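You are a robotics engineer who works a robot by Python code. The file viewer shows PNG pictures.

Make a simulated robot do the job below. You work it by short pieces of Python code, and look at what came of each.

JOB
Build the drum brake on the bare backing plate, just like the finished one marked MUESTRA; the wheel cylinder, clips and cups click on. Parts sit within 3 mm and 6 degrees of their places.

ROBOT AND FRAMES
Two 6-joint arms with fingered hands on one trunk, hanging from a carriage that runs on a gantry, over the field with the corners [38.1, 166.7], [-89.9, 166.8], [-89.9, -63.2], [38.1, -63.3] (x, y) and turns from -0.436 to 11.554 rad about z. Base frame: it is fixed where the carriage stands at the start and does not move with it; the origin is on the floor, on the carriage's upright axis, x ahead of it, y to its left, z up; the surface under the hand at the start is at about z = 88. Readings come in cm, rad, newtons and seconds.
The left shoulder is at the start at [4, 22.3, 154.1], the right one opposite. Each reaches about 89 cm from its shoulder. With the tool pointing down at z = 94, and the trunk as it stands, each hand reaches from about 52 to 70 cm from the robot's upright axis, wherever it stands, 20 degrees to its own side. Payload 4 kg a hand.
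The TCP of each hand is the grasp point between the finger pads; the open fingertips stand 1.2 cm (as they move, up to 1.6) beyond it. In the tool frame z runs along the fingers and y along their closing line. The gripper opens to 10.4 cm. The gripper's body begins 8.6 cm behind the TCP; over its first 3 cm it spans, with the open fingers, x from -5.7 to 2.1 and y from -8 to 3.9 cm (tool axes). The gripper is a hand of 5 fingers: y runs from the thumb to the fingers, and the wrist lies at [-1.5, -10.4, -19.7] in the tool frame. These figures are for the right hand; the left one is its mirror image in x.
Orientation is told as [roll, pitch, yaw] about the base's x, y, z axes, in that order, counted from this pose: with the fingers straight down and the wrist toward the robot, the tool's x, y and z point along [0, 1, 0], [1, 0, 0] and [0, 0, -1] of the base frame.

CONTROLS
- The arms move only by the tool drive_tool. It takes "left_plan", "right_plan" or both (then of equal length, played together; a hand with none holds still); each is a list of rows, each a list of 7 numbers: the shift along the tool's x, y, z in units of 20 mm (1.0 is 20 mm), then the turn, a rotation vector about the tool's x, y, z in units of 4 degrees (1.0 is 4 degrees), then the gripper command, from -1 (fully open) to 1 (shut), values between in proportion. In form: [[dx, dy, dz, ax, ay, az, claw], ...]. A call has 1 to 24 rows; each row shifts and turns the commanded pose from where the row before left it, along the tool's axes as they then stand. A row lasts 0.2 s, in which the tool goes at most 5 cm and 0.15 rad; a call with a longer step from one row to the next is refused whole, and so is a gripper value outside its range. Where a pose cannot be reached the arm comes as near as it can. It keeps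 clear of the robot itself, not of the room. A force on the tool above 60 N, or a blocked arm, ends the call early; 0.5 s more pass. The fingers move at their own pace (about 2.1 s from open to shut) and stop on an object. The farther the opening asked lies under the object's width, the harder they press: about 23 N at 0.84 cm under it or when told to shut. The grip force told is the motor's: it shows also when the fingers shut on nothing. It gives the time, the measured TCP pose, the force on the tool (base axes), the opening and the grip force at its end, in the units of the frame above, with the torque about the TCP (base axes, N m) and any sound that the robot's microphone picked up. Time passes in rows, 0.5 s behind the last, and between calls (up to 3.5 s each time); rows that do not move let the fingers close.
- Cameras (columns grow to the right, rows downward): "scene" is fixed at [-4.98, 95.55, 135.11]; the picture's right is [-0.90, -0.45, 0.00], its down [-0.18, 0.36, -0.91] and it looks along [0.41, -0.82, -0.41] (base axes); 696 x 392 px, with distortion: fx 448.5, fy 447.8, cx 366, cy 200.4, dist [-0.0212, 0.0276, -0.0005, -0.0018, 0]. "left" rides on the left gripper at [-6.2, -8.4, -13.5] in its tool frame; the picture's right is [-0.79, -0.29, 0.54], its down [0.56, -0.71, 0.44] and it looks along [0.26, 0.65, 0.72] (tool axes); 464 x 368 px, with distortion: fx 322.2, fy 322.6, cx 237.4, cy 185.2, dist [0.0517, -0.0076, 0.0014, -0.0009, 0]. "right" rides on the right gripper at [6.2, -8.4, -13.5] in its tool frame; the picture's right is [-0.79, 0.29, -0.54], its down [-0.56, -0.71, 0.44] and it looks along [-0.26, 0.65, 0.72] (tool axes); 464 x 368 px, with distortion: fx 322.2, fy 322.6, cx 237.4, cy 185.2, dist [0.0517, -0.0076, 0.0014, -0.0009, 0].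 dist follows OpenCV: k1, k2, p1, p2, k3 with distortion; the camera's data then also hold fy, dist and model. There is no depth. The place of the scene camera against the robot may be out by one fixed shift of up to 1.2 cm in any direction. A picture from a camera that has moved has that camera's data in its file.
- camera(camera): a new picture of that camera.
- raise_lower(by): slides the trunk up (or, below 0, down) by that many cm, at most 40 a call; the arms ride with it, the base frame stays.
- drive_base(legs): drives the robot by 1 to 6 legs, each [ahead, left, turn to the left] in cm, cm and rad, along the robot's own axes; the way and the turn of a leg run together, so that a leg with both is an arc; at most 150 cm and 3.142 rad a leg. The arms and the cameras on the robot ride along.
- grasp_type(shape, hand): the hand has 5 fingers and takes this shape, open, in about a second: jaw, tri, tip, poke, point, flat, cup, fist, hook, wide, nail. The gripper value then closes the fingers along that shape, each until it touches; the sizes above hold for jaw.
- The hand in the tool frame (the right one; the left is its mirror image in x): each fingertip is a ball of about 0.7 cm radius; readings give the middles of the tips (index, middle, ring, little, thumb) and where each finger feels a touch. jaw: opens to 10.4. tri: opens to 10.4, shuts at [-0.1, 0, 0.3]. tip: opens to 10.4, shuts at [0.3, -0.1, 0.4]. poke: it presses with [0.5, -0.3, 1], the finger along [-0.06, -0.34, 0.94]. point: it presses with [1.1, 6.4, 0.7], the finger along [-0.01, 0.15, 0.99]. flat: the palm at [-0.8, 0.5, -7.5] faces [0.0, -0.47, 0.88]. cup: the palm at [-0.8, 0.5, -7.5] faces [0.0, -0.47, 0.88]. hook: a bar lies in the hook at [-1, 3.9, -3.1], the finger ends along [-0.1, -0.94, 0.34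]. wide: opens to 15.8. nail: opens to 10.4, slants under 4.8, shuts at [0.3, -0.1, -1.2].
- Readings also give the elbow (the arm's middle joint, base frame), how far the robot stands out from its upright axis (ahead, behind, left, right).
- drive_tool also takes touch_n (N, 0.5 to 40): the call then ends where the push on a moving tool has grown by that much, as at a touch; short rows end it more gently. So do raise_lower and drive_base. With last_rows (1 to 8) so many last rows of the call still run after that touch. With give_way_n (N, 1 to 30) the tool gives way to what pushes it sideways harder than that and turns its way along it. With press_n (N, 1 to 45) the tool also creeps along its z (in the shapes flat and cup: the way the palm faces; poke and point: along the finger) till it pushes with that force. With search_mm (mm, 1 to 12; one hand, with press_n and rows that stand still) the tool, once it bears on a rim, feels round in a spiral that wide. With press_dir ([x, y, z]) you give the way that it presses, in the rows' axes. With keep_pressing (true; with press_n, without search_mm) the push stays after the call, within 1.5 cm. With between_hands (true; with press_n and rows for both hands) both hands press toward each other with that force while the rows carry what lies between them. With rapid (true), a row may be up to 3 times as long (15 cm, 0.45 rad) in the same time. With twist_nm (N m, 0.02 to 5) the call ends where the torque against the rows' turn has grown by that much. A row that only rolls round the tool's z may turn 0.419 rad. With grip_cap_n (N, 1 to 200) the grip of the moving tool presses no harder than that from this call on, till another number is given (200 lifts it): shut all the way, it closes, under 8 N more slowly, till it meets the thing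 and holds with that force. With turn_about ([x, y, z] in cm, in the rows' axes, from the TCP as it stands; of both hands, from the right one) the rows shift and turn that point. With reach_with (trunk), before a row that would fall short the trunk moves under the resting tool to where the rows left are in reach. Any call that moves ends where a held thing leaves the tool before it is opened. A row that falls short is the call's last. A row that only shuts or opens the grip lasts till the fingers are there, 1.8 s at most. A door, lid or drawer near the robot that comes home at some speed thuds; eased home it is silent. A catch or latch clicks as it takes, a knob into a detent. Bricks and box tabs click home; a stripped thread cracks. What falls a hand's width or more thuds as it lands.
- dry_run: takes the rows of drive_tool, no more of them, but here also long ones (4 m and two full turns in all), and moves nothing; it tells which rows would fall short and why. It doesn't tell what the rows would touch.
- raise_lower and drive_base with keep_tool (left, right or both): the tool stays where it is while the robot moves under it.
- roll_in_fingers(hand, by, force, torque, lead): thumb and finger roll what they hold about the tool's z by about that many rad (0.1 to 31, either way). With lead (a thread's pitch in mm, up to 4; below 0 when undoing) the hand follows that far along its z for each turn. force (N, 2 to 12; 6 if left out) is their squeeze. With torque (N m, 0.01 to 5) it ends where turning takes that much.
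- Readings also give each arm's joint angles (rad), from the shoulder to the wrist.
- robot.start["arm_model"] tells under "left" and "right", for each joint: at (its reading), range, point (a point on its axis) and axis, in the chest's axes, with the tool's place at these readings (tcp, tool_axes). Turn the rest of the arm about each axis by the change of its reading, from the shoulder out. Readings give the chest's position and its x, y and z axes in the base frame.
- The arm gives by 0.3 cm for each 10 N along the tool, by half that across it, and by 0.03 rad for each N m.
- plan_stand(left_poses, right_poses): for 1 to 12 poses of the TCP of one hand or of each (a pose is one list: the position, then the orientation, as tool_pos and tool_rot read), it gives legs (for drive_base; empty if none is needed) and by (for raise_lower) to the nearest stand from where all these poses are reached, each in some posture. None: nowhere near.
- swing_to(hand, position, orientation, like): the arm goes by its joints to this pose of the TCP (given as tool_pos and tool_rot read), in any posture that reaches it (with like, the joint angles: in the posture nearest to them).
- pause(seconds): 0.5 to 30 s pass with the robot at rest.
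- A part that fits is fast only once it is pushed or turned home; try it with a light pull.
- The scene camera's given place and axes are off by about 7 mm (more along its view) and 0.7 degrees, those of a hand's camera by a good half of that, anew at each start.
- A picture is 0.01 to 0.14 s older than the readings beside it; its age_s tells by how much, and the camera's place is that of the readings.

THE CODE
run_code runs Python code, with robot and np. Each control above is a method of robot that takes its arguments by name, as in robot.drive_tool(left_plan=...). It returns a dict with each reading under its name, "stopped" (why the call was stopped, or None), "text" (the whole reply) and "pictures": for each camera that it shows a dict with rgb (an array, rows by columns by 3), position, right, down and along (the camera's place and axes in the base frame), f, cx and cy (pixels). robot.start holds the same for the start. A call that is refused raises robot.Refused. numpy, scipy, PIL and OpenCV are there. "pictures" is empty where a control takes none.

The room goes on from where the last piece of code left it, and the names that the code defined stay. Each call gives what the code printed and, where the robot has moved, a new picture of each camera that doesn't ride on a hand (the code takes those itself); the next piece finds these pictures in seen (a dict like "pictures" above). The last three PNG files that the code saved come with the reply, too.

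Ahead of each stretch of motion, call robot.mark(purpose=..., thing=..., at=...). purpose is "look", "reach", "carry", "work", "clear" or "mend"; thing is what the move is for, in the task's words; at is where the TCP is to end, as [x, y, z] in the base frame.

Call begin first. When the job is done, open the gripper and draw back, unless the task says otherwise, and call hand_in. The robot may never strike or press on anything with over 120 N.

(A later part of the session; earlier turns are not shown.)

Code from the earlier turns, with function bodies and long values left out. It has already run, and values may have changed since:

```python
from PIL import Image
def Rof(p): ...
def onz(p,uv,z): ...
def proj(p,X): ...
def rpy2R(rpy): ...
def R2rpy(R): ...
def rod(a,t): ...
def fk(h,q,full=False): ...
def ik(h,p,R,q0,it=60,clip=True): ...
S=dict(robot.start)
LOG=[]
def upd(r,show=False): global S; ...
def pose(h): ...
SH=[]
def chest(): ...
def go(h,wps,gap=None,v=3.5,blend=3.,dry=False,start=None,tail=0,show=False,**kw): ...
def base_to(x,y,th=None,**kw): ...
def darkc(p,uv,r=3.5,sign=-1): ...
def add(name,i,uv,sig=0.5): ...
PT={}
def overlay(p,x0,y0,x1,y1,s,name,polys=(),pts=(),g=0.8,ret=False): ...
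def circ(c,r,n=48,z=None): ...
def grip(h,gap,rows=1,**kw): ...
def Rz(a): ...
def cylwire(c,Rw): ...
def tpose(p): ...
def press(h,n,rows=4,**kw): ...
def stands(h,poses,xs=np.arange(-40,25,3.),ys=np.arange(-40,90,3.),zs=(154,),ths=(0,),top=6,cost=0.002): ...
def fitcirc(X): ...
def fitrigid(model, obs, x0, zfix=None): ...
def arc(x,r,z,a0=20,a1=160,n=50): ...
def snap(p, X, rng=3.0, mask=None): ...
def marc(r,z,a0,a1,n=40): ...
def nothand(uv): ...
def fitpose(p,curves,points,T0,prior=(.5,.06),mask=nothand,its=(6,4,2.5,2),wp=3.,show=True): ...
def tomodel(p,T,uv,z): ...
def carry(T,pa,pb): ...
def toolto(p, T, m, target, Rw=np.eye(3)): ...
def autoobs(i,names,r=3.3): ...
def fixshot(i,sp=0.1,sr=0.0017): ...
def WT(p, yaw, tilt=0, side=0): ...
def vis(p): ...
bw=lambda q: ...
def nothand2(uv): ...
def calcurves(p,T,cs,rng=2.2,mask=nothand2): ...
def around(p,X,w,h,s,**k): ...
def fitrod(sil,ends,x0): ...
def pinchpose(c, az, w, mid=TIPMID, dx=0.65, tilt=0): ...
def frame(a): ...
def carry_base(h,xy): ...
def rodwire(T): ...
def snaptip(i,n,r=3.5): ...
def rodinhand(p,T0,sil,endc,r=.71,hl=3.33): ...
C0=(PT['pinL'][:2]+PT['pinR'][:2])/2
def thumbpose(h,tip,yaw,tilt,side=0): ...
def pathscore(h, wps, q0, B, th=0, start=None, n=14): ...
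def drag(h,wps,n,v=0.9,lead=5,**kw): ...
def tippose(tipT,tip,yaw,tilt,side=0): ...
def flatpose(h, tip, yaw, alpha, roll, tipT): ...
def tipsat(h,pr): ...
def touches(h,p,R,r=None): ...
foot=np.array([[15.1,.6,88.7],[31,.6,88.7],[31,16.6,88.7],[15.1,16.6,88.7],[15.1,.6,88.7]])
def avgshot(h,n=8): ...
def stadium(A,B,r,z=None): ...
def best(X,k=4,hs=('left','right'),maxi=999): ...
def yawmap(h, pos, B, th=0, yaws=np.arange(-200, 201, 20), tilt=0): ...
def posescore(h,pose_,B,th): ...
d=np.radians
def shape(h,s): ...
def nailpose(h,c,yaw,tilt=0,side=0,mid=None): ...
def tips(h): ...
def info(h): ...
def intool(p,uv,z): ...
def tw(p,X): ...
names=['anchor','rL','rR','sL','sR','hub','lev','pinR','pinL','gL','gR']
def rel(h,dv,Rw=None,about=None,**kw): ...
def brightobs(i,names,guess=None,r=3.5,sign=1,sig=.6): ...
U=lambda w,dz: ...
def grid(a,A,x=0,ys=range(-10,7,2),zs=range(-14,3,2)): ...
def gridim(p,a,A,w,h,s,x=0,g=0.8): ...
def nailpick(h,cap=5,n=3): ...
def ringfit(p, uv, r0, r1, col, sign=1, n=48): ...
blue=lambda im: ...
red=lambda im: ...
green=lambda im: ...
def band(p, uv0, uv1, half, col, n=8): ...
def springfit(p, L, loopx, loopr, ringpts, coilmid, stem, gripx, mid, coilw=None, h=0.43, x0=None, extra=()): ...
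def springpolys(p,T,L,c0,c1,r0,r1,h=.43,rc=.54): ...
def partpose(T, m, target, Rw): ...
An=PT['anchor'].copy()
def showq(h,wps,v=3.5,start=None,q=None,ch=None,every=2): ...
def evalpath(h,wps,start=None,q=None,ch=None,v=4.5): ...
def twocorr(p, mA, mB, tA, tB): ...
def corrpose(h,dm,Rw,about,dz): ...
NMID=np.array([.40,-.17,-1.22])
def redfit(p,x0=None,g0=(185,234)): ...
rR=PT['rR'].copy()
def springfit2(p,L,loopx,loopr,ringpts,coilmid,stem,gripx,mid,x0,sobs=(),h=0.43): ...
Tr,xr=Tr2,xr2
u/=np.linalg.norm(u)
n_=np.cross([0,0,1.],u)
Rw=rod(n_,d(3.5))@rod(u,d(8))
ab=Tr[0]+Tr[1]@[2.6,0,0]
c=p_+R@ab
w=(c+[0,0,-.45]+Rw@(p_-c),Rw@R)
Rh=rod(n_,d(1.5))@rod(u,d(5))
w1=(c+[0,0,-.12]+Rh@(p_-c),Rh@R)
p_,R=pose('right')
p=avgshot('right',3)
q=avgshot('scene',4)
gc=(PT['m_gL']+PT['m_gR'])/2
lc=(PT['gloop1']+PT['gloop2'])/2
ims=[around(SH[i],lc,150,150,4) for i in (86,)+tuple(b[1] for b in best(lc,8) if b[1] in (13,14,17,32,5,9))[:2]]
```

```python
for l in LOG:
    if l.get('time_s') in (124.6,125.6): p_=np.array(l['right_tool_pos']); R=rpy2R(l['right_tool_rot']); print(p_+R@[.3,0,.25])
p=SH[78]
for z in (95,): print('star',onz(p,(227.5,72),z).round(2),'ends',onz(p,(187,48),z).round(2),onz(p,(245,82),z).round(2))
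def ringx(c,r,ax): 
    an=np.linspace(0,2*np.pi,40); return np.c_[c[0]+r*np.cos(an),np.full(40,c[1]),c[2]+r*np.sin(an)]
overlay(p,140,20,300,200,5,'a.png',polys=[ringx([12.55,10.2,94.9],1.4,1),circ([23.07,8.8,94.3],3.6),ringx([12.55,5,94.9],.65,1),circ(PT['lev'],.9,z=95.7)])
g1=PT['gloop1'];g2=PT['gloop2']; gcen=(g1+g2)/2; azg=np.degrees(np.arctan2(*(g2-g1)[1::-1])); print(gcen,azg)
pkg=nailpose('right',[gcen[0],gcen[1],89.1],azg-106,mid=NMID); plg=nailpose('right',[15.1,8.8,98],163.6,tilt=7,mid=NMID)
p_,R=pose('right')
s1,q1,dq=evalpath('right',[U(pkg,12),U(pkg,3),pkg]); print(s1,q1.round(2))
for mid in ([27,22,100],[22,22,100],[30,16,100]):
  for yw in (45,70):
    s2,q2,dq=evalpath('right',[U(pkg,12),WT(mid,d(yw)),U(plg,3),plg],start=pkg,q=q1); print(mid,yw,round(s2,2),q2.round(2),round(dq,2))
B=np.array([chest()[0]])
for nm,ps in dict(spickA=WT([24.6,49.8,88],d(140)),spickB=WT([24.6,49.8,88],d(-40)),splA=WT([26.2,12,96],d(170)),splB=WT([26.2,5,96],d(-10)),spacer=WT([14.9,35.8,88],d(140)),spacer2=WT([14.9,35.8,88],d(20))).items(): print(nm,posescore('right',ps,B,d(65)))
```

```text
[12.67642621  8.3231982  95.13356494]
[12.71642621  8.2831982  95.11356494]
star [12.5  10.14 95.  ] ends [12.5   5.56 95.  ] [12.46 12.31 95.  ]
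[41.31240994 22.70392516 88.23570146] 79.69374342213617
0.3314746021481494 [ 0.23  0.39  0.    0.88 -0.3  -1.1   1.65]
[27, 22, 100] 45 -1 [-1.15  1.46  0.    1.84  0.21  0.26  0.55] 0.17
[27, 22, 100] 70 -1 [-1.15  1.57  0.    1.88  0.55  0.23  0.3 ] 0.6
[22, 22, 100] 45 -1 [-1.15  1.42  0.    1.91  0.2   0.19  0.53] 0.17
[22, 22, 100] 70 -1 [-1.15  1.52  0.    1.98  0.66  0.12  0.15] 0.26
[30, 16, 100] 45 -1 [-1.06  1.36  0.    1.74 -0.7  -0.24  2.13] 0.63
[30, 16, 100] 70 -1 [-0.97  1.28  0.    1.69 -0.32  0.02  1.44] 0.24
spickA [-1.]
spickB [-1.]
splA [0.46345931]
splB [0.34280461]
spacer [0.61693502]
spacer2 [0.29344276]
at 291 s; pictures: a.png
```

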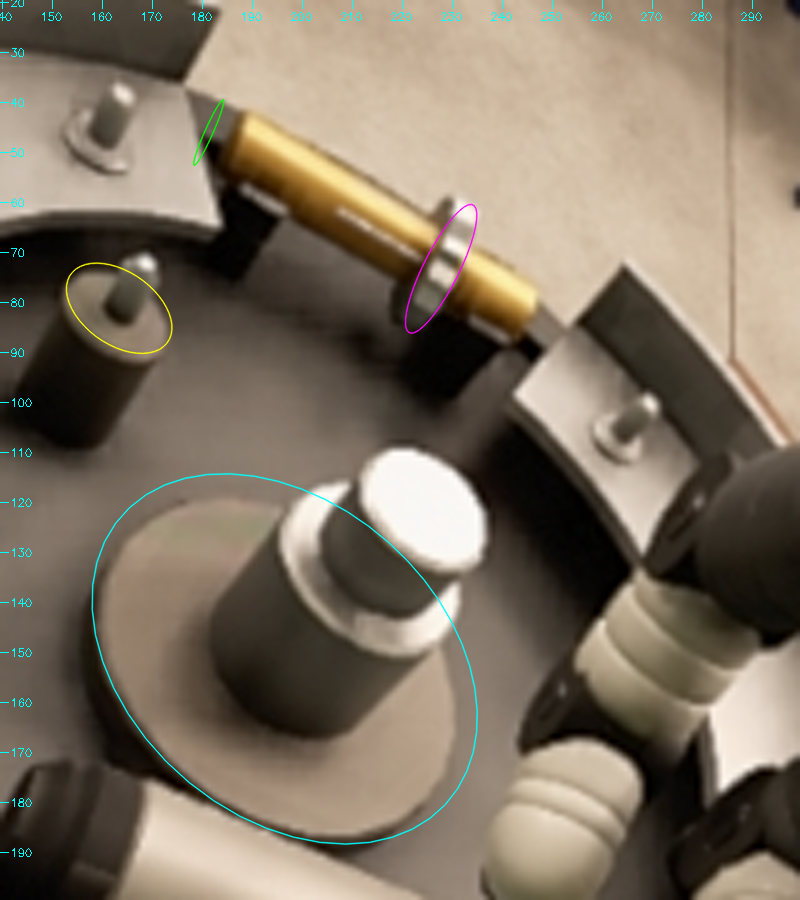

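```python
W2=np.array([28.1,5.35,88.8])
def vis(p,X):
    # not hidden by the plate's rim or the column
    o=p['position']; t=(92.55-X[2])/(o[2]-X[2]) if o[2]>92.55 else 1; Y=X+(o-X)*t
    return o[2]<=92.55 or np.hypot(*(Y[:2]-C0[:2]))>14
out=[]
for p in SH:
    if p['h']=='scene': continue
    c=(W2-p['position'])@Rof(p).T
    if c[2]>3 and np.hypot(c[0],c[1])/c[2]<1:
        u=proj(p,W2)
        if 0<u[0]<464 and 0<u[1]<368 and vis(p,W2): out.append((p['i'],p['h'],p['position'].round(0).tolist(),u.round().tolist()))
print(out)
Image.fromarray(around(SH[25],W2,110,90,10,polys=[foot,circ(W2,1.1),circ([29.7,2.15,89.3],.75),circ([C0[0],C0[1],88.7],4.3)],g=.5)).save('a.png')
Image.fromarray(around(SH[25],W2,110,90,10,g=.5)).save('b.png')
```

```text
[(40, 'left', [-9.0, 21.0, 94.0], [364.0, 300.0]), (42, 'left', [-1.0, 17.0, 89.0], [366.0, 325.0]), (44, 'left', [-3.0, 20.0, 89.0], [390.0, 310.0]), (46, 'left', [-5.0, 28.0, 89.0], [452.0, 279.0]), (50, 'left', [3.0, 46.0, 94.0], [118.0, 152.0]), (51, 'left', [4.0, 37.0, 94.0], [96.0, 182.0]), (53, 'left', [4.0, 36.0, 91.0], [96.0, 191.0]), (54, 'left', [3.0, 45.0, 91.0], [119.0, 163.0]), (55, 'left', [17.0, 47.0, 94.0], [175.0, 97.0]), (57, 'left', [18.0, 37.0, 91.0], [168.0, 123.0]), (58, 'left', [18.0, 37.0, 90.0], [168.0, 122.0]), (59, 'left', [16.0, 41.0, 91.0], [152.0, 116.0]), (61, 'left', [16.0, 41.0, 91.0], [152.0, 116.0]), (66, 'left', [11.0, 49.0, 94.0], [117.0, 100.0]), (67, 'left', [12.0, 49.0, 94.0], [177.0, 140.0]), (68, 'left', [12.0, 48.0, 96.0], [216.0, 153.0])]
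at 291 s; pictures: a.png, b.png
```

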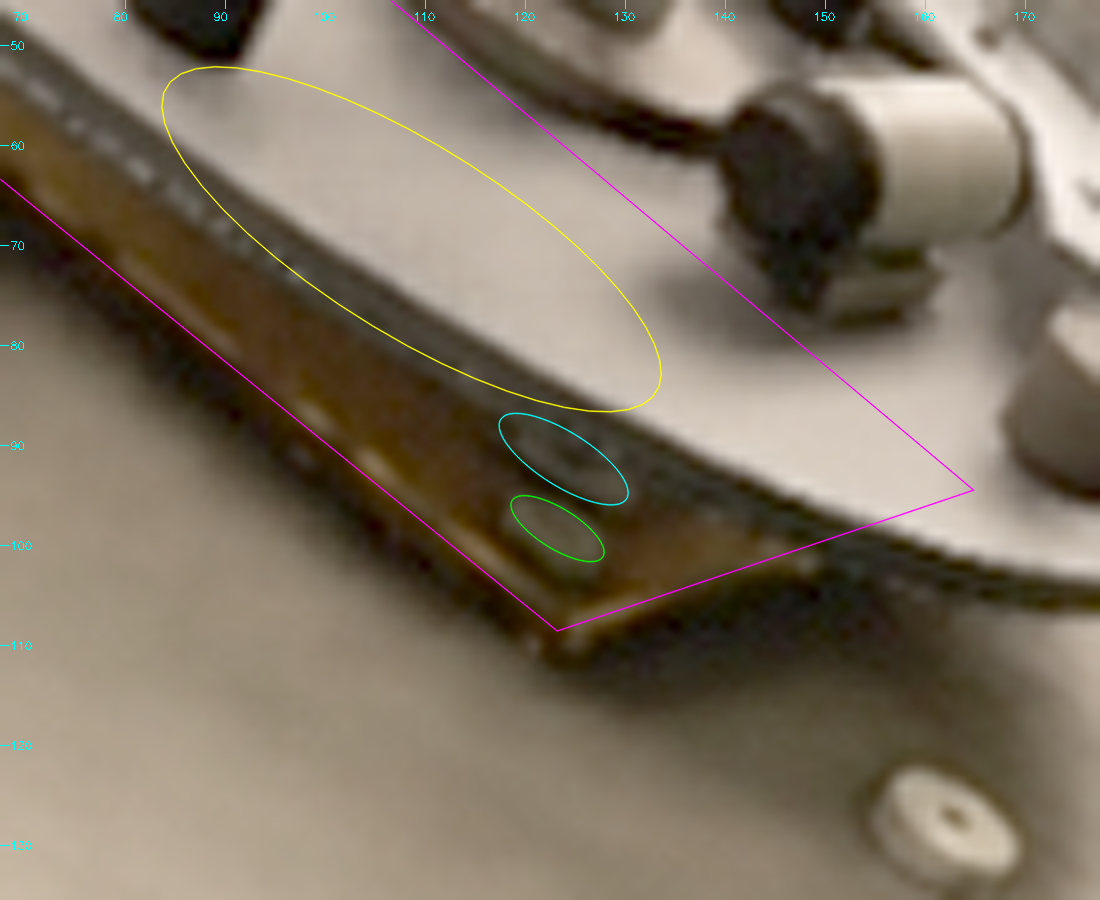

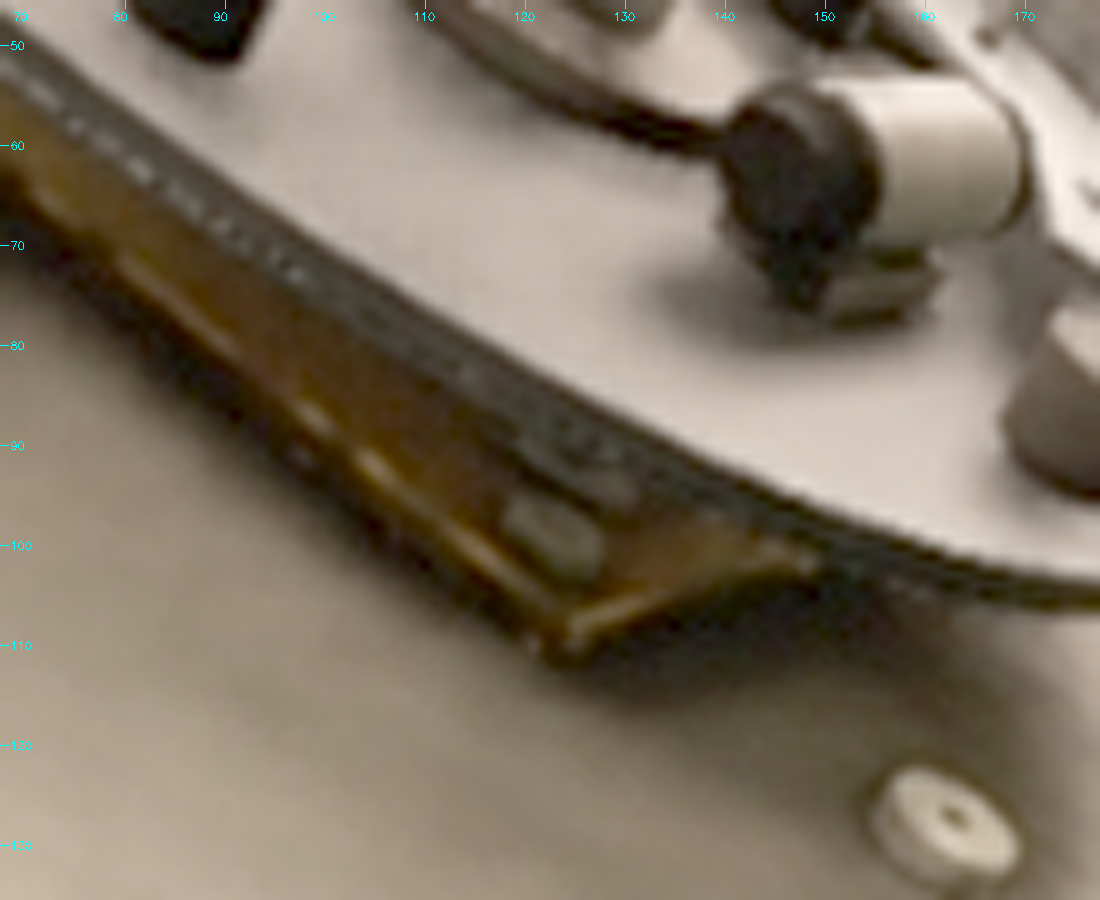

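```python
ftr=np.array([-1.0,10.52,-1.91])
fp=lambda tip,yaw,al,roll=0:flatpose('right',tip,yaw,al,roll,ftr)
ug=(g2-g1)/np.linalg.norm(g2-g1); gg=gcen+0.7*ug
pkg=nailpose('right',[gg[0],gg[1],89.1],azg-106,mid=NMID); plg=nailpose('right',[15.1,8.1,97],163.6,tilt=7,mid=NMID)
tasks=dict(gpick=pkg,gplace=plg,gup=U(plg,4),w0=fp([28.1,5.35,89.4],146,0),w1=fp([37,-1,90],146,3),w2=fp([35,-5.4,88.8],125,12),c0=fp([35.9,5.6,88.8],120,15),a0=fp([21,-.8,88.8],80,8),a1=fp([20,-9.5,88.8],80,14))
Bs=np.array([(x,y,149.15) for x in np.arange(-45,15,3.) for y in np.arange(-48,30,3.)])
RES={}
for th in (35,50,65,80,95):
    sc={k:posescore('right',v,Bs,d(th)) for k,v in tasks.items()}; RES[th]=sc
    for grp in (['gpick','gplace','gup'],['gplace','gup'],['w0','w1','w2'],['w0','w1','w2','c0','a0','a1'],['gplace','w0','w1','w2','c0','a0','a1']):
        m=np.min([sc[k] for k in grp],0); j=m.argmax(); print(th,grp,round(m[j],2),Bs[j,:2])
```

```text
35 ['gpick', 'gplace', 'gup'] 0.19 [-12.  24.]
35 ['gplace', 'gup'] 0.19 [-12.  24.]
35 ['w0', 'w1', 'w2'] 0.27 [  9. -12.]
35 ['w0', 'w1', 'w2', 'c0', 'a0', 'a1'] -1.0 [-45. -48.]
35 ['gplace', 'w0', 'w1', 'w2', 'c0', 'a0', 'a1'] -1.0 [-45. -48.]
50 ['gpick', 'gplace', 'gup'] 0.35 [-21.  12.]
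50 ['gplace', 'gup'] 0.35 [-21.  12.]
50 ['w0', 'w1', 'w2'] 0.47 [12. -6.]
50 ['w0', 'w1', 'w2', 'c0', 'a0', 'a1'] 0.15 [  3. -15.]
50 ['gplace', 'w0', 'w1', 'w2', 'c0', 'a0', 'a1'] -1.0 [-45. -48.]
65 ['gpick', 'gplace', 'gup'] 0.52 [-27.   0.]
65 ['gplace', 'gup'] 0.54 [-30.   0.]
65 ['w0', 'w1', 'w2'] 0.6 [  6. -21.]
65 ['w0', 'w1', 'w2', 'c0', 'a0', 'a1'] 0.13 [  6. -21.]
65 ['gplace', 'w0', 'w1', 'w2', 'c0', 'a0', 'a1'] 0.09 [ -3. -15.]
80 ['gpick', 'gplace', 'gup'] 0.48 [-24.  -9.]
80 ['gplace', 'gup'] 0.69 [-30. -15.]
80 ['w0', 'w1', 'w2'] 0.57 [ 12. -39.]
80 ['w0', 'w1', 'w2', 'c0', 'a0', 'a1'] 0.1 [  0. -27.]
80 ['gplace', 'w0', 'w1', 'w2', 'c0', 'a0', 'a1'] 0.1 [  0. -27.]
95 ['gpick', 'gplace', 'gup'] 0.41 [-12. -24.]
95 ['gplace', 'gup'] 0.79 [-24. -30.]
95 ['w0', 'w1', 'w2'] 0.5 [ 12. -45.]
95 ['w0', 'w1', 'w2', 'c0', 'a0', 'a1'] -1.0 [-45. -48.]
95 ['gplace', 'w0', 'w1', 'w2', 'c0', 'a0', 'a1'] -1.0 [-45. -48.]
at 291 s; pictures: none, as the robot has not moved
```

```python
robot.mark(purpose='reach',thing='green spring',at=(pkg[0]-[0,0,.3]).round(1).tolist())
go('right',[(U(pkg,11.5)[0]+[-1,-2,0],pkg[1]),U(pkg,3.2)],v=3.5,gap=2.2); info('right')
p=avgshot('right',3); overlay(p,0,100,400,368,3,'a.png',polys=[circ(g1,.54),circ(g2,.54),np.array([g1,g2])+[0,0,.4]])
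```

```text
right pos [41.42, 22.98, 91.15] rot [-0.003, 0.004, -0.46] F [-0.1, 0.2, 0.1] T [-0.05, 0.03, 0.0] gap 1.98 grip 0.1 t 293.2
{"right joints allow a turn about the tool's z of": [0.698, -2.269]}
idx [43.28 22.85 92.34] thumb [39.87 23.73 92.43] tool [0.71, 1.72, -1.2] [-0.02, -1.73, -1.27]
shot 107 right
at 293 s; pictures: scene, a.png
```

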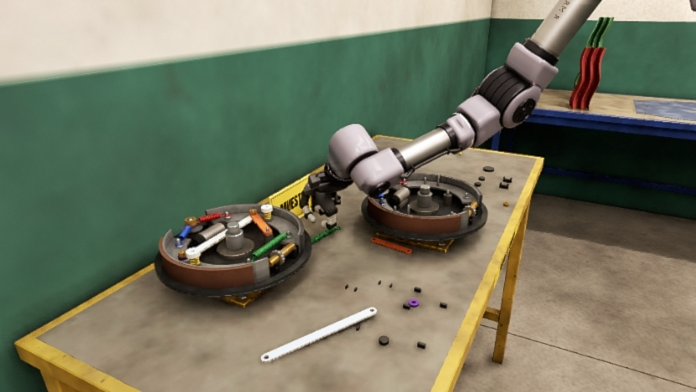

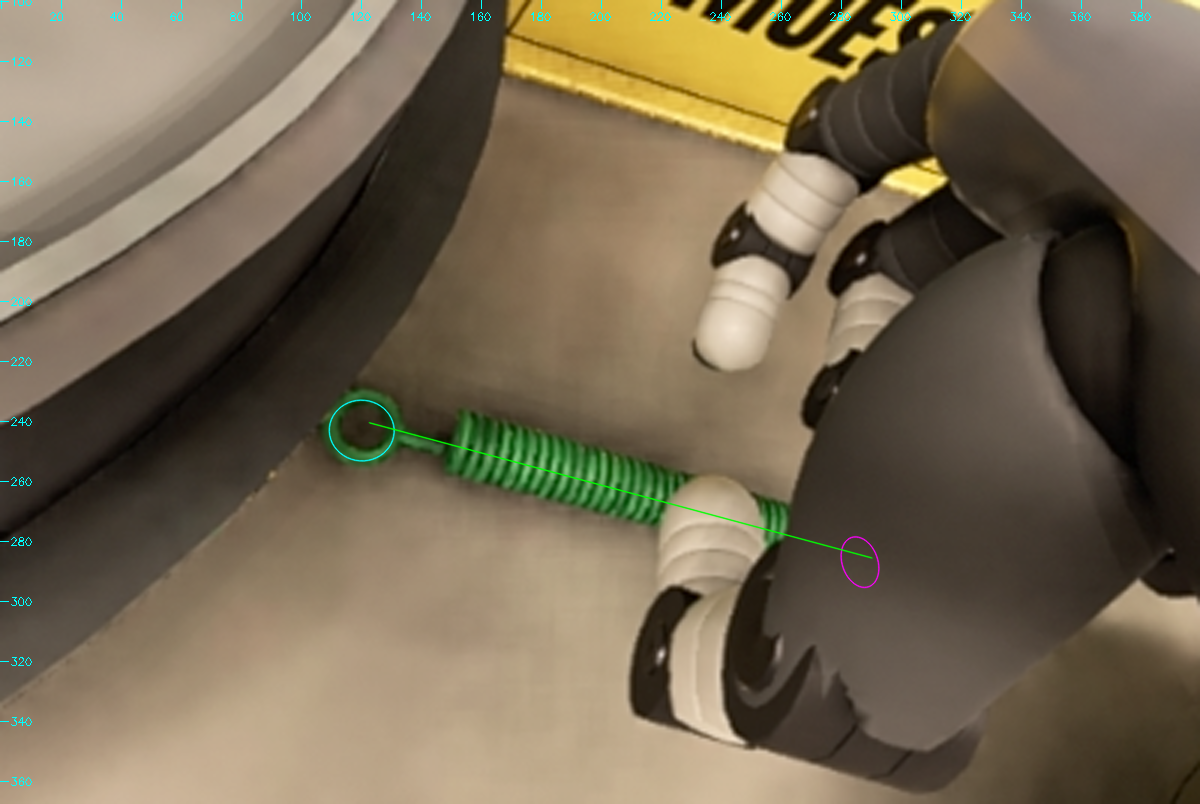

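```python
def armpts(h,ps=None,q=None,ch=None):
    c,H=ch or chest(); q=np.array(S[h+'_joint angles'] if q is None else q)
    if ps is not None: q,e=ik(h,H.T@(ps[0]-c),H.T@ps[1],q)
    _,_,pts,axs=fk(h,q,True); return (pts@H.T+c).round(1),(axs@H.T).round(2)
print(armpts('right',pkg))
r=go('right',[nailpose('right',[gg[0],gg[1],89.05],azg-106,mid=NMID)],v=1.1,touch_n=2.5); info('right')
if not r.get('stopped'):
    nailpick('right',6)
    robot.mark(purpose='carry',thing='green spring',at=[15.1,8.5,95.2])
    r=upd(robot.drive_tool(right_plan=[[0,0,-.4,0,0,0,1.]]*3)); info('right')
    p=avgshot('right',4); overlay(p,90,170,330,320,5,'a.png')
```

```text
(array([[-14.4,   6.3, 149. ],
       [ -8. ,   3.4, 149. ],
       [  8.3,   8.1, 118.9],
       [ 14.3,  13.4, 112.4],
       [ 31.4,  26.2, 107.6],
       [ 34.3,  24.8, 103.2]]), array([[ 0.91, -0.42,  0.  ],
       [-0.4 , -0.88, -0.26],
       [ 0.8 , -0.48,  0.36],
       [ 0.59,  0.7 , -0.4 ],
       [ 0.75, -0.29,  0.6 ],
       [ 0.54, -0.27, -0.8 ]]))
right pos [41.43, 23.07, 87.88] rot [0.005, -0.003, -0.458] F [-1.2, 0.1, 0.3] T [0.01, -0.04, -0.02] gap 1.98 grip 0.1 t 295.2
{"right joints allow a turn about the tool's z of": [0.524, -1.92]}
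idx [43.28 22.94 89.09] thumb [39.86 23.81 89.14] tool [0.71, 1.72, -1.2] [-0.02, -1.73, -1.27]
right pos [41.47, 23.07, 87.47] rot [0.007, -0.002, -0.459] F [-0.1, -0.8, 1.6] T [0.05, -0.01, 0.0] gap 2.19 grip 0.0 t 296.4
{'left_mean force': [-0.09, 0.01, -0.13], 'right_mean force': [-0.44, -0.23, 0.97], 'right_touch': [[0.81, 1.63, -0.49], None, None, None, [0.53, -1.37, -0.54]], "right joints allow a turn about the tool's z of": [0.524, -1.92]}
right pos [41.51, 23.11, 87.44] rot [0.007, -0.003, -0.459] F [1.0, 0.7, 3.8] T [0.04, -0.05, 0.03] gap 1.02 grip 6.3 t 297.6
{'left_mean force': [-0.1, 0.0, -0.21], 'right_mean force': [0.22, 0.09, 2.25], 'right_touch': [[0.66, 0.62, -1.0], None, None, None, [0.29, -0.7, -1.21]], "right joints allow a turn about the tool's z of": [0.524, -1.92]}
idx [42.61 23.31 88.8 ] thumb [40.29 23.69 88.81] tool [0.68, 0.9, -1.35] [-0.01, -1.35, -1.37]
touch [[42.35, 23.42, 88.45], None, None, None, [41.0, 23.67, 88.65]]
right pos [41.42, 23.13, 89.76] rot [0.007, -0.004, -0.459] F [0.3, 0.0, -0.3] T [-0.01, 0.02, 0.0] gap 0.71 grip 6.2 t 298.7
{'right_touch': [[0.48, 0.41, -1.25], None, None, None, [0.18, -0.8, -1.22]], "right joints allow a turn about the tool's z of": [0.698, -2.094]}
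idx [42.53 23.32 91.04] thumb [40.26 23.67 90.98] tool [0.67, 0.92, -1.27] [-0.02, -1.28, -1.23]
touch [[41.99, 23.37, 91.01], None, None, None, [40.77, 23.64, 90.98]]
shot 108 right
at 299 s; pictures: scene, a.png
```

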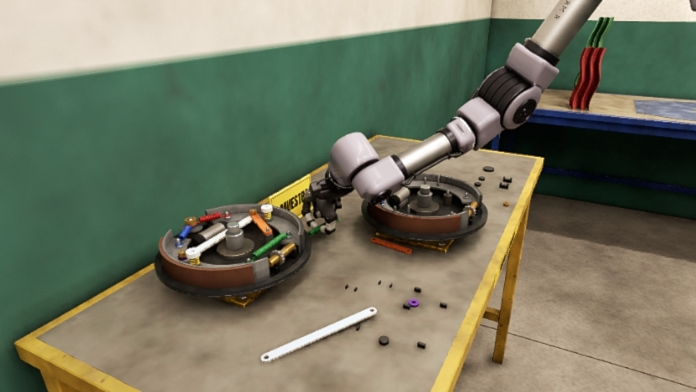

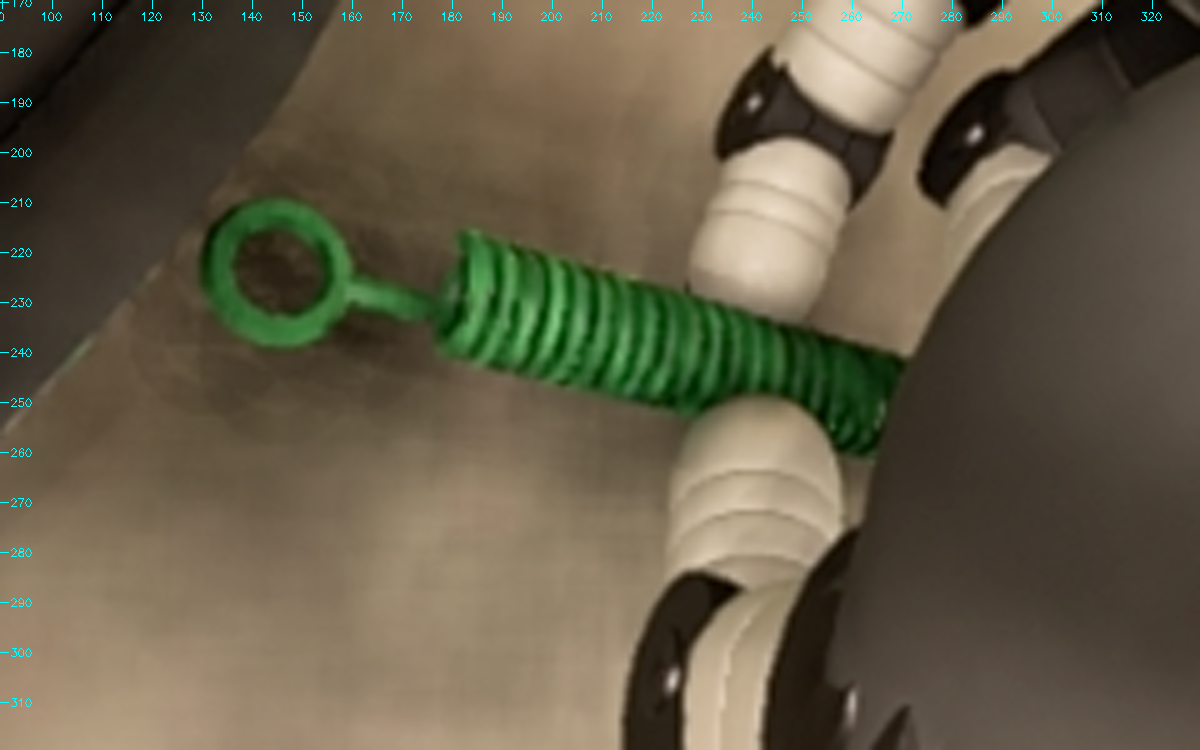

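```python
def greenfit(p,x0,g0=(145,224),sobs=()):
    uv,e,rp_=ringfit(p,g0,6,18,green); print(uv,e[1])
    cm=band(p,uv+[45,7],uv+[78,16],17,green,6); sm=band(p,uv+[18,4],uv+[26,6],6,green,3)
    g=green(p['rgbf']); col=g[234:268,259:262].mean(1); k=np.where(col>.45*col.max())[0]; c2=np.array([[260,234+(k[0]+k[-1])/2,k[-1]-k[0]+1]])
    print(cm.round(1).tolist(),sm.round(1).tolist(),c2)
    return springfit2(p,11.14,0,.54,rp_,np.vstack([cm,c2]),sm,4.87,np.array([.48,-.28,-1.22]),x0,sobs)
p=SH[108]; Tg,xg=greenfit(p,np.r_[.45,-.25,-1.22,0,0,d(197)])
print(tw(p,Tg[0]).round(2),tw(p,Tg[0]+Tg[1]@[11.14,0,0]).round(2))
q=avgshot('scene',4); Image.fromarray(around(q,S['right_tool_pos'],70,50,14,polys=springpolys(p,Tg,11.14,1.6,9.5,.54,.54))).save('c.png')
gL=PT['gL'].copy(); gR=PT['gR'].copy(); az=np.arctan2(*(gL-gR)[1::-1]); u=np.array([np.cos(az),np.sin(az),0])
Rw=rod(u,d(6))@Rz(az); gm=(gL+gR)/2
hv=partpose(Tg,[5.57,0,0],[gm[0],gm[1],97.4],Rw); print(hv[0],np.degrees(R2rpy(hv[1])),'DIP',(hv[0]+hv[1]@[.8,2.9,-1.45]).round(2),'thumb',(hv[0]+hv[1]@[0,-4.3,-1]).round(2))
p_,R=pose('right'); lift=[(p_+[-.3,-1.6,1.5],R),(p_+[-1.5,-3,10.5],R)]
s0,q0,_=evalpath('right',lift); print(s0)
c,H=chest()
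for b in ([-30,0],[-32,-2],[-30,-4],[-27,0]):
  ch=(np.array([b[0],b[1],c[2]]),H); st0=(lift[-1][0]+ch[0]-c,R)
  for mid in ([30,10,100.7],[29,15,100.7],[24,16,100.7]):
    for yw in (50,80):
        s2,q2,dq=evalpath('right',[WT(mid,d(yw)),U(hv,3.5),hv],start=st0,q=q0,ch=ch); print(b,mid,yw,round(s2,2),round(dq,2),end=' | ')
    print()
```

```text
[145.26760864 224.06448364] (22.855241775512695, 24.58482551574707)
[[190.3, 231.0, 24.3], [197.0, 232.5, 24.2], [203.5, 234.7, 23.8], [210.1, 236.3, 23.9], [216.7, 238.0, 23.1], [223.4, 239.4, 23.1]] [[163.2, 228.4, 6.5], [167.2, 229.4, 6.2], [171.2, 230.4, 6.3]] [[260.  249.5  20. ]]
x [ 0.2  -0.25 -1.21] [ -1.   -0.8 198.1] res [ 0.1 -0.5  0.4  0.2  0.1 -0.6  0.2  0.  -0.1 -0.1 -1.4  0.3  0.1 -0.1 -0.2]
[41.86 28.22 90.54] [40.28 17.2  90.66]
shot 109 scene
[14.80196559  8.3627794  96.64608503] [  2.96625921  -6.38753553 161.33397461] DIP [12.    8.55 98.45] thumb [18.97  7.01 97.16]
0.4760290380166343
[-30, 0] [30, 10, 100.7] 50 -1 0.34 | [-30, 0] [30, 10, 100.7] 80 0.16 0.46 | 
[-30, 0] [29, 15, 100.7] 50 0.44 0.3 | [-30, 0] [29, 15, 100.7] 80 0.49 0.24 | 
[-30, 0] [24, 16, 100.7] 50 0.45 0.27 | [-30, 0] [24, 16, 100.7] 80 0.49 0.24 | 
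[-32, -2] [30, 10, 100.7] 50 0.36 0.35 | [-32, -2] [30, 10, 100.7] 80 0.46 0.29 | 
[-32, -2] [29, 15, 100.7] 50 0.46 0.24 | [-32, -2] [29, 15, 100.7] 80 0.46 0.21 | 
[-32, -2] [24, 16, 100.7] 50 0.46 0.24 | [-32, -2] [24, 16, 100.7] 80 0.46 0.21 | 
[-30, -4] [30, 10, 100.7] 50 0.42 0.26 | [-30, -4] [30, 10, 100.7] 80 0.42 0.24 | 
[-30, -4] [29, 15, 100.7] 50 0.42 0.21 | [-30, -4] [29, 15, 100.7] 80 0.42 0.19 | 
[-30, -4] [24, 16, 100.7] 50 0.42 0.2 | [-30, -4] [24, 16, 100.7] 80 0.42 0.18 | 
[-27, 0] [30, 10, 100.7] 50 0.09 0.58 | [-27, 0] [30, 10, 100.7] 80 0.09 0.5 | 
[-27, 0] [29, 15, 100.7] 50 0.44 0.27 | [-27, 0] [29, 15, 100.7] 80 0.49 0.23 | 
[-27, 0] [24, 16, 100.7] 50 0.39 0.25 | [-27, 0] [24, 16, 100.7] 80 0.43 0.22 |
at 299 s; pictures: c.png
```

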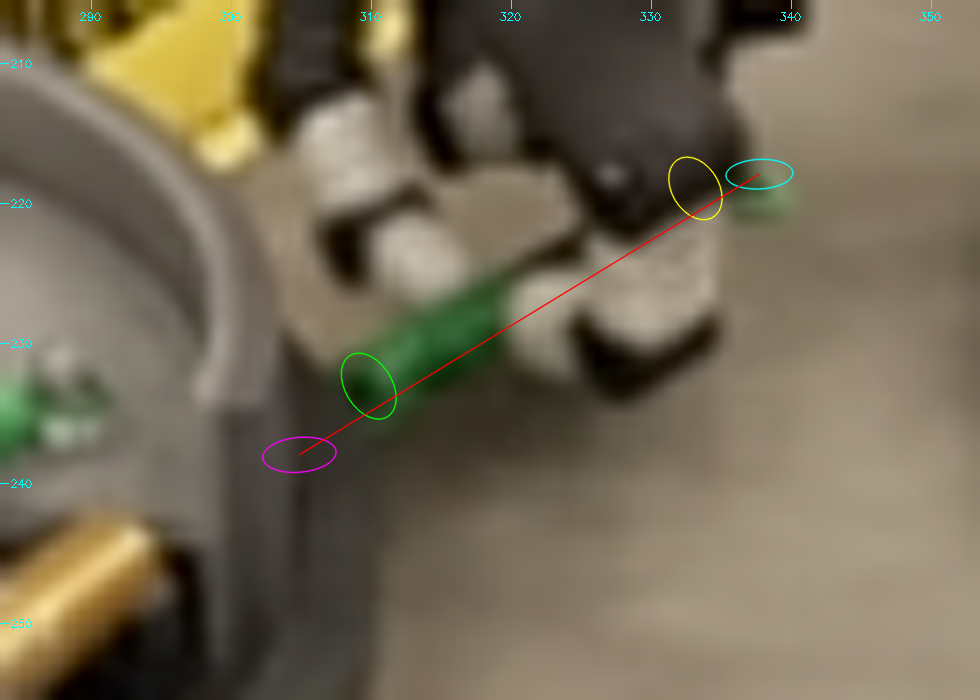

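```python
go('right',lift,v=2.5,blend=1.5)
base_to(-32,-2); info('right')
ww=[WT([28,13,100.7],d(70)),U(hv,3.5),hv]; print(evalpath('right',ww))
go('right',ww,v=3.5); info('right')
p=avgshot('right',4); q=avgshot('scene',6)
overlay(p,0,0,464,368,2,'a.png',pts=[PT[n] for n in names],polys=springpolys(p,Tg,11.14,1.6,9.5,.54,.54))
overlay(p,90,170,330,320,5,'b.png',pts=[gR],polys=springpolys(p,Tg,11.14,1.6,9.5,.54,.54))
Image.fromarray(around(q,gL,60,50,16,polys=springpolys(p,Tg,11.14,1.6,9.5,.54,.54),pts=[gL])).save('c.png')
```

```text
right pos [37.79, 9.02, 100.12] rot [0.007, -0.002, -0.459] F [0.3, 0.1, -0.3] T [0.0, -0.01, 0.02] gap 0.71 grip 5.5 t 302.2
{'right_touch': [[0.45, 0.39, -1.23], None, None, None, [0.13, -0.84, -1.16]]}
idx [ 38.91   9.21 101.4 ] thumb [ 36.63   9.7  101.39] tool [0.67, 0.92, -1.27] [0.1, -1.34, -1.27]
touch [[38.33, 9.24, 101.35], None, None, None, [37.09, 9.5, 101.28]]
(np.float64(0.45734879254580574), array([-0.19206817,  0.78115137,  0.        ,  1.69909562,  1.52412545, -1.54978121, -1.62009224]), np.float64(0.24745033687084989))
right pos [14.9, 8.41, 96.74] rot [0.055, -0.116, 2.812] F [-0.4, -0.4, 0.8] T [0.01, 0.0, 0.02] gap 0.71 grip 6.5 t 309.6
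{'right_touch': [[0.48, 0.36, -1.16], None, None, None, [0.19, -0.78, -1.21]], "right joints allow a turn about the tool's z of": [3.665, -0.524]}
idx [14.09  7.96 98.06] thumb [16.29  7.9  97.85] tool [0.75, 0.77, -1.2] [0.1, -1.34, -1.27]
touch [[14.56, 8.09, 97.96], None, None, None, [15.73, 8.0, 97.86]]
shot 110 right
shot 111 scene
at 310 s; pictures: scene, a.png, b.png, c.png
```

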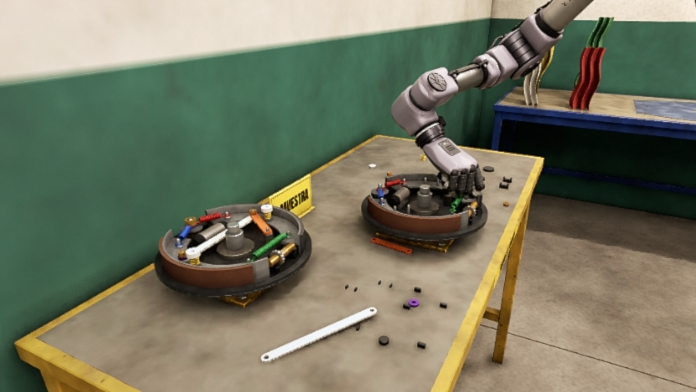

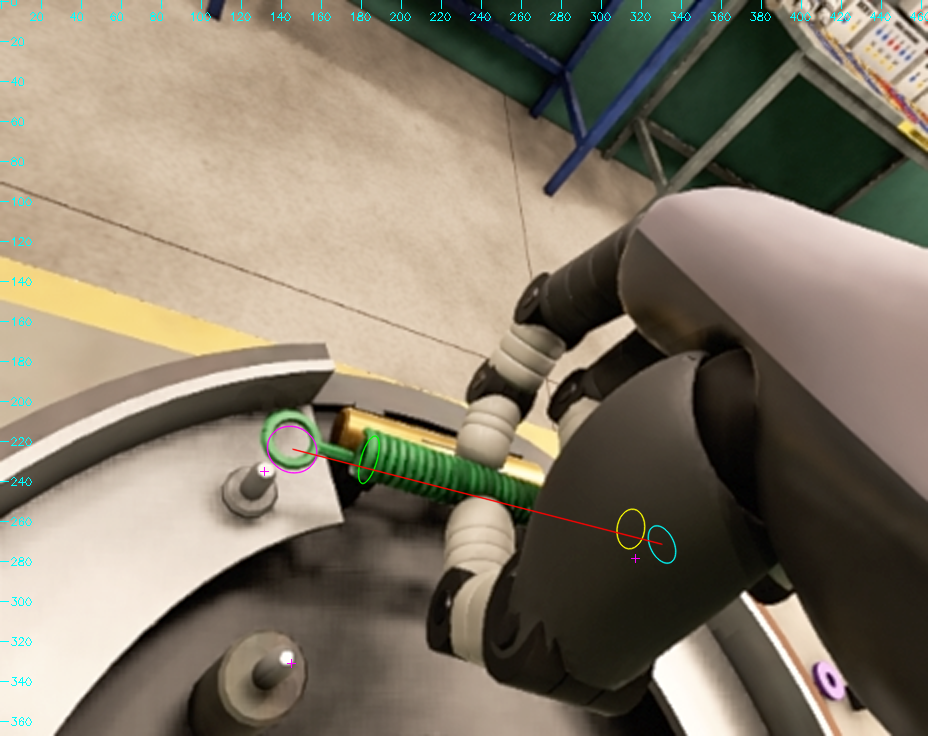

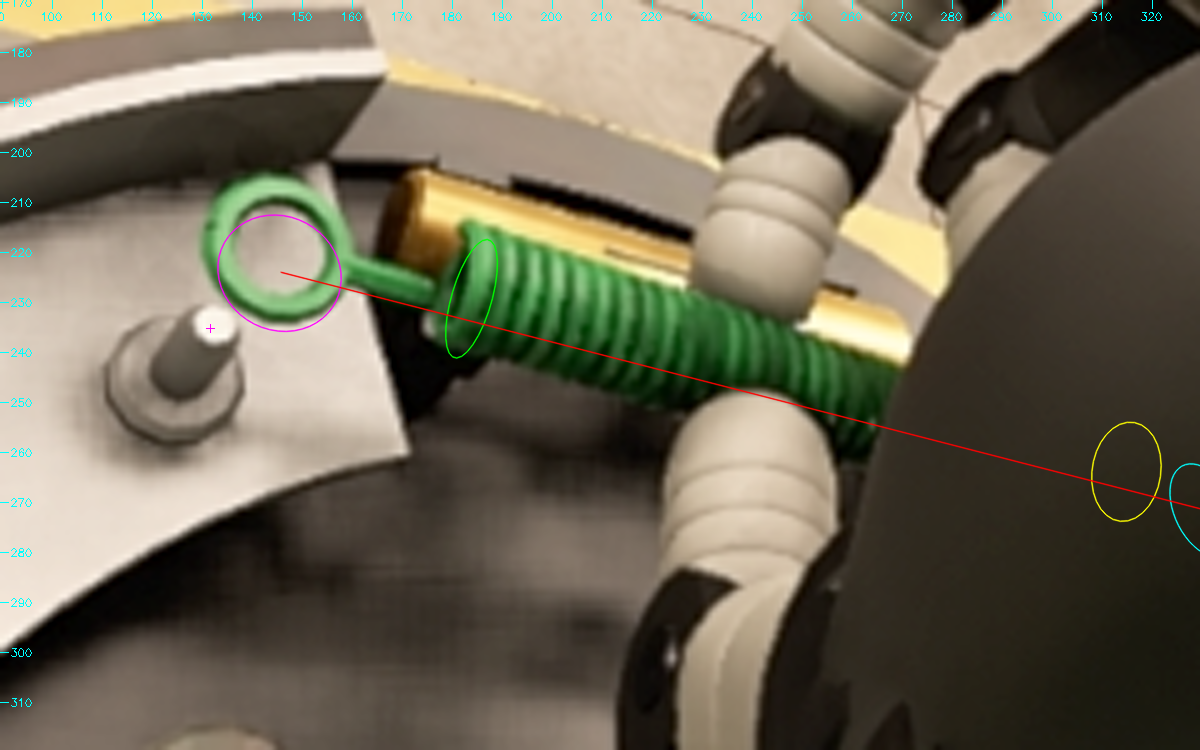

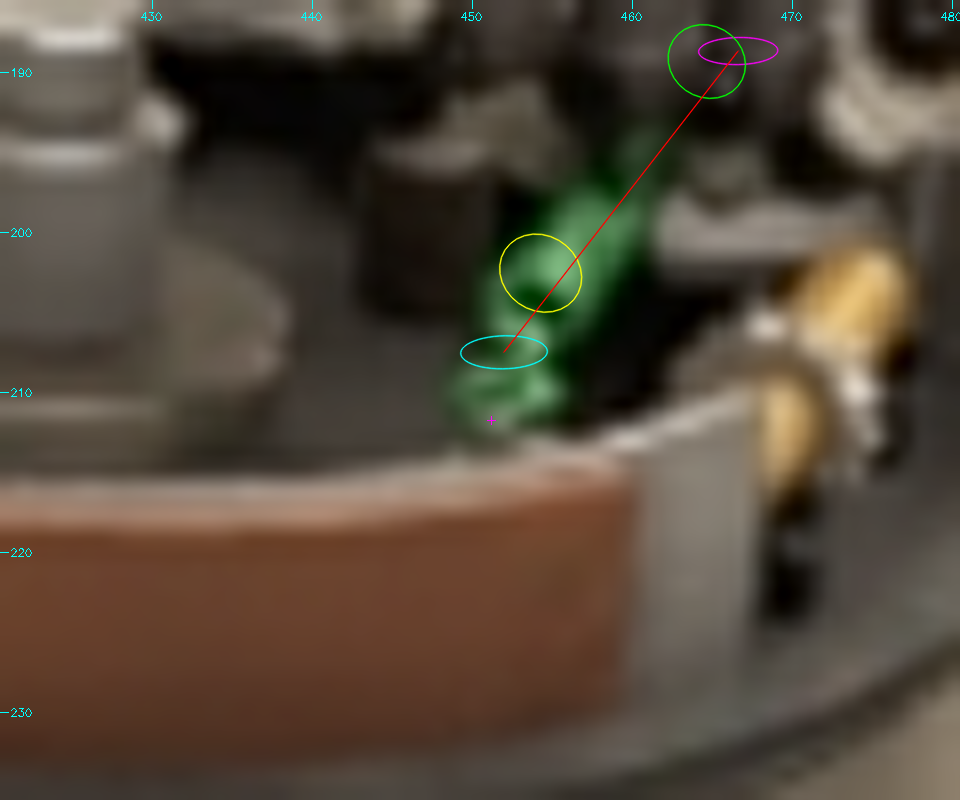

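```python
p=SH[110]; q=SH[111]; i=110
brightobs(i,['gR','lev'],dict(gR=(132.5,234.3),lev=(143.3,328.5)),r=5)
add('purple',i,darkc(p,(414.5,339.5),4),1.0)
fixshot(i,sp=.12,sr=.002)
g=green(q['rgbf']); print(np.arange(447,458)); print(g[206:215,447:458].round())
Tg,xg=greenfit(p,xg,(145,218.7),[(q,[11.14,0,0],np.array([452.2-.2,210.2-.3]),.25)])
print(tw(p,Tg[0]).round(2),tw(p,Tg[0]+Tg[1]@[11.14,0,0]).round(2),gR.round(2),gL.round(2))
print(darkc(SH[106],(451.5,212),1.6,1),proj(SH[106],gL))
```

```text
gR [132.8 234. ] [ 1.1 -1.2]; lev [142.9 328.4] [-2.5 -2.8]; 
DP [0.13 0.01 0.13] [-0.01 -0.03  0.05] [ 2.4  0.1 -0.1  0.3 -2.9 -0.1]
[447 448 449 450 451 452 453 454 455 456 457]
[[ -3.  -3.   0.   8.  24.  40.  49.  48.  41.  33.  23.]
 [ -3.  -2.   1.   9.  22.  36.  46.  46.  36.  23.  12.]
 [ -3.   1.   8.  16.  26.  36.  45.  46.  34.  12.   6.]
 [ -2.   6.  17.  27.  34.  40.  48.  50.  38.  18.   4.]
 [ -1.   8.  22.  32.  35.  39.  46.  49.  38.  18.   4.]
 [ -2.   5.  16.  25.  27.  28.  32.  34.  26.  12.   1.]
 [ -3.   1.   8.  12.  14.  13.  14.  14.   8.   2.  -4.]
 [ -4.  -3.   0.   2.   1.  -0.  -2.  -3.  -5.  -8. -10.]
 [ -6.  -6.  -5.  -6.  -8. -11. -13. -15. -17. -19. -21.]]
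[145.07737732 218.96888733] (22.94046974182129, 25.248029708862305)
[[189.6, 227.7, 23.7], [196.3, 229.0, 22.0], [202.6, 231.9, 23.5], [209.4, 233.1, 21.7], [215.8, 235.7, 22.7], [222.7, 236.5, 19.7]] [[162.8, 224.1, 6.1], [166.7, 225.4, 6.3], [170.6, 226.8, 6.4]] [[260.  247.5  14. ]]
x [ 0.34 -0.2  -1.14] [ -1.7   4.4 198.7] res [ 0.8 -0.5  1.3 -0.5  0.9 -1.8 -2.6  0.1  0.3  0.9  2.4 -1.9 -0.7  1.   0.8 -0.2  0.9]
[15.08  3.28 97.97] [14.92 14.37 96.96] [15.04  3.16 96.42] [15.13 14.46 96.42]
[451.52165842 212.04331683] [451.23677327 211.79869621]
at 310 s; pictures: none, as the robot has not moved
```

```python
def colmid(p,us,v0,v1,f,th):
    im=p['rgbf']; out=[]
    for u in us:
        c=im[v0:v1,u-2:u+3].mean(1); c=(c[:,1]-c[:,0])/(c[:,1]+c[:,0]+12) if f=='g' else (c[:,0]-c[:,1])/(c[:,1]+c[:,0]+12)
        k=np.where(c>th)[0]; a_,b_=k[0],k[-1]; t0=a_-(c[a_]-th)/(c[a_]-c[a_-1]); t1=b_+(c[b_]-th)/(c[b_]-c[b_+1]); out.append((u,v0+(t0+t1)/2,t1-t0))
    return np.array(out)
def greenfit(p,x0,g0=(145,224),sobs=()):
    uv,e,rp_=ringfit(p,g0,6,18,green); print(uv,e[1])
    cm=colmid(p,[192,198,204,210,216,222,258,261],205,270,'g',.1); sm=band(p,uv+[18,5],uv+[26,7.5],6,green,3)
    print(cm.round(1).tolist())
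    return springfit2(p,11.14,0,.54,rp_,cm,sm,4.87,np.array([.35,-.25,-1.2]),x0,sobs)
Tg,xg=greenfit(p,xg,(145,218.7),[(q,[11.14,0,0],np.array([452.2-.2,210.1-.2]),.25)])
print(tw(p,Tg[0]).round(2),tw(p,Tg[0]+Tg[1]@[11.14,0,0]).round(2),gR.round(2),gL.round(2))
overlay(p,90,170,330,320,5,'b.png',pts=[gR],polys=springpolys(p,Tg,11.14,1.6,9.5,.54,.54))
```

```text
[145.07737732 218.96888733] (22.94046974182129, 25.248029708862305)
[[192.0, 229.0, 25.2], [198.0, 231.1, 25.4], [204.0, 233.0, 25.3], [210.0, 234.8, 25.1], [216.0, 237.1, 25.4], [222.0, 238.7, 24.6], [258.0, 249.0, 19.2], [261.0, 250.8, 20.4]]
x [ 0.32 -0.24 -1.08] [  1.7   4.5 198.1] res [ 0.   0.4  0.4  0.1  0.9  0.3 -1.7 -0.1 -0.4  0.1  0.4  0.6 -0.7 -0.2  0.1  1.2  0.2  0.9]
[15.04  3.3  97.92] [15.   14.39 96.89] [15.04  3.16 96.42] [15.13 14.46 96.42]
at 310 s; pictures: b.png
```

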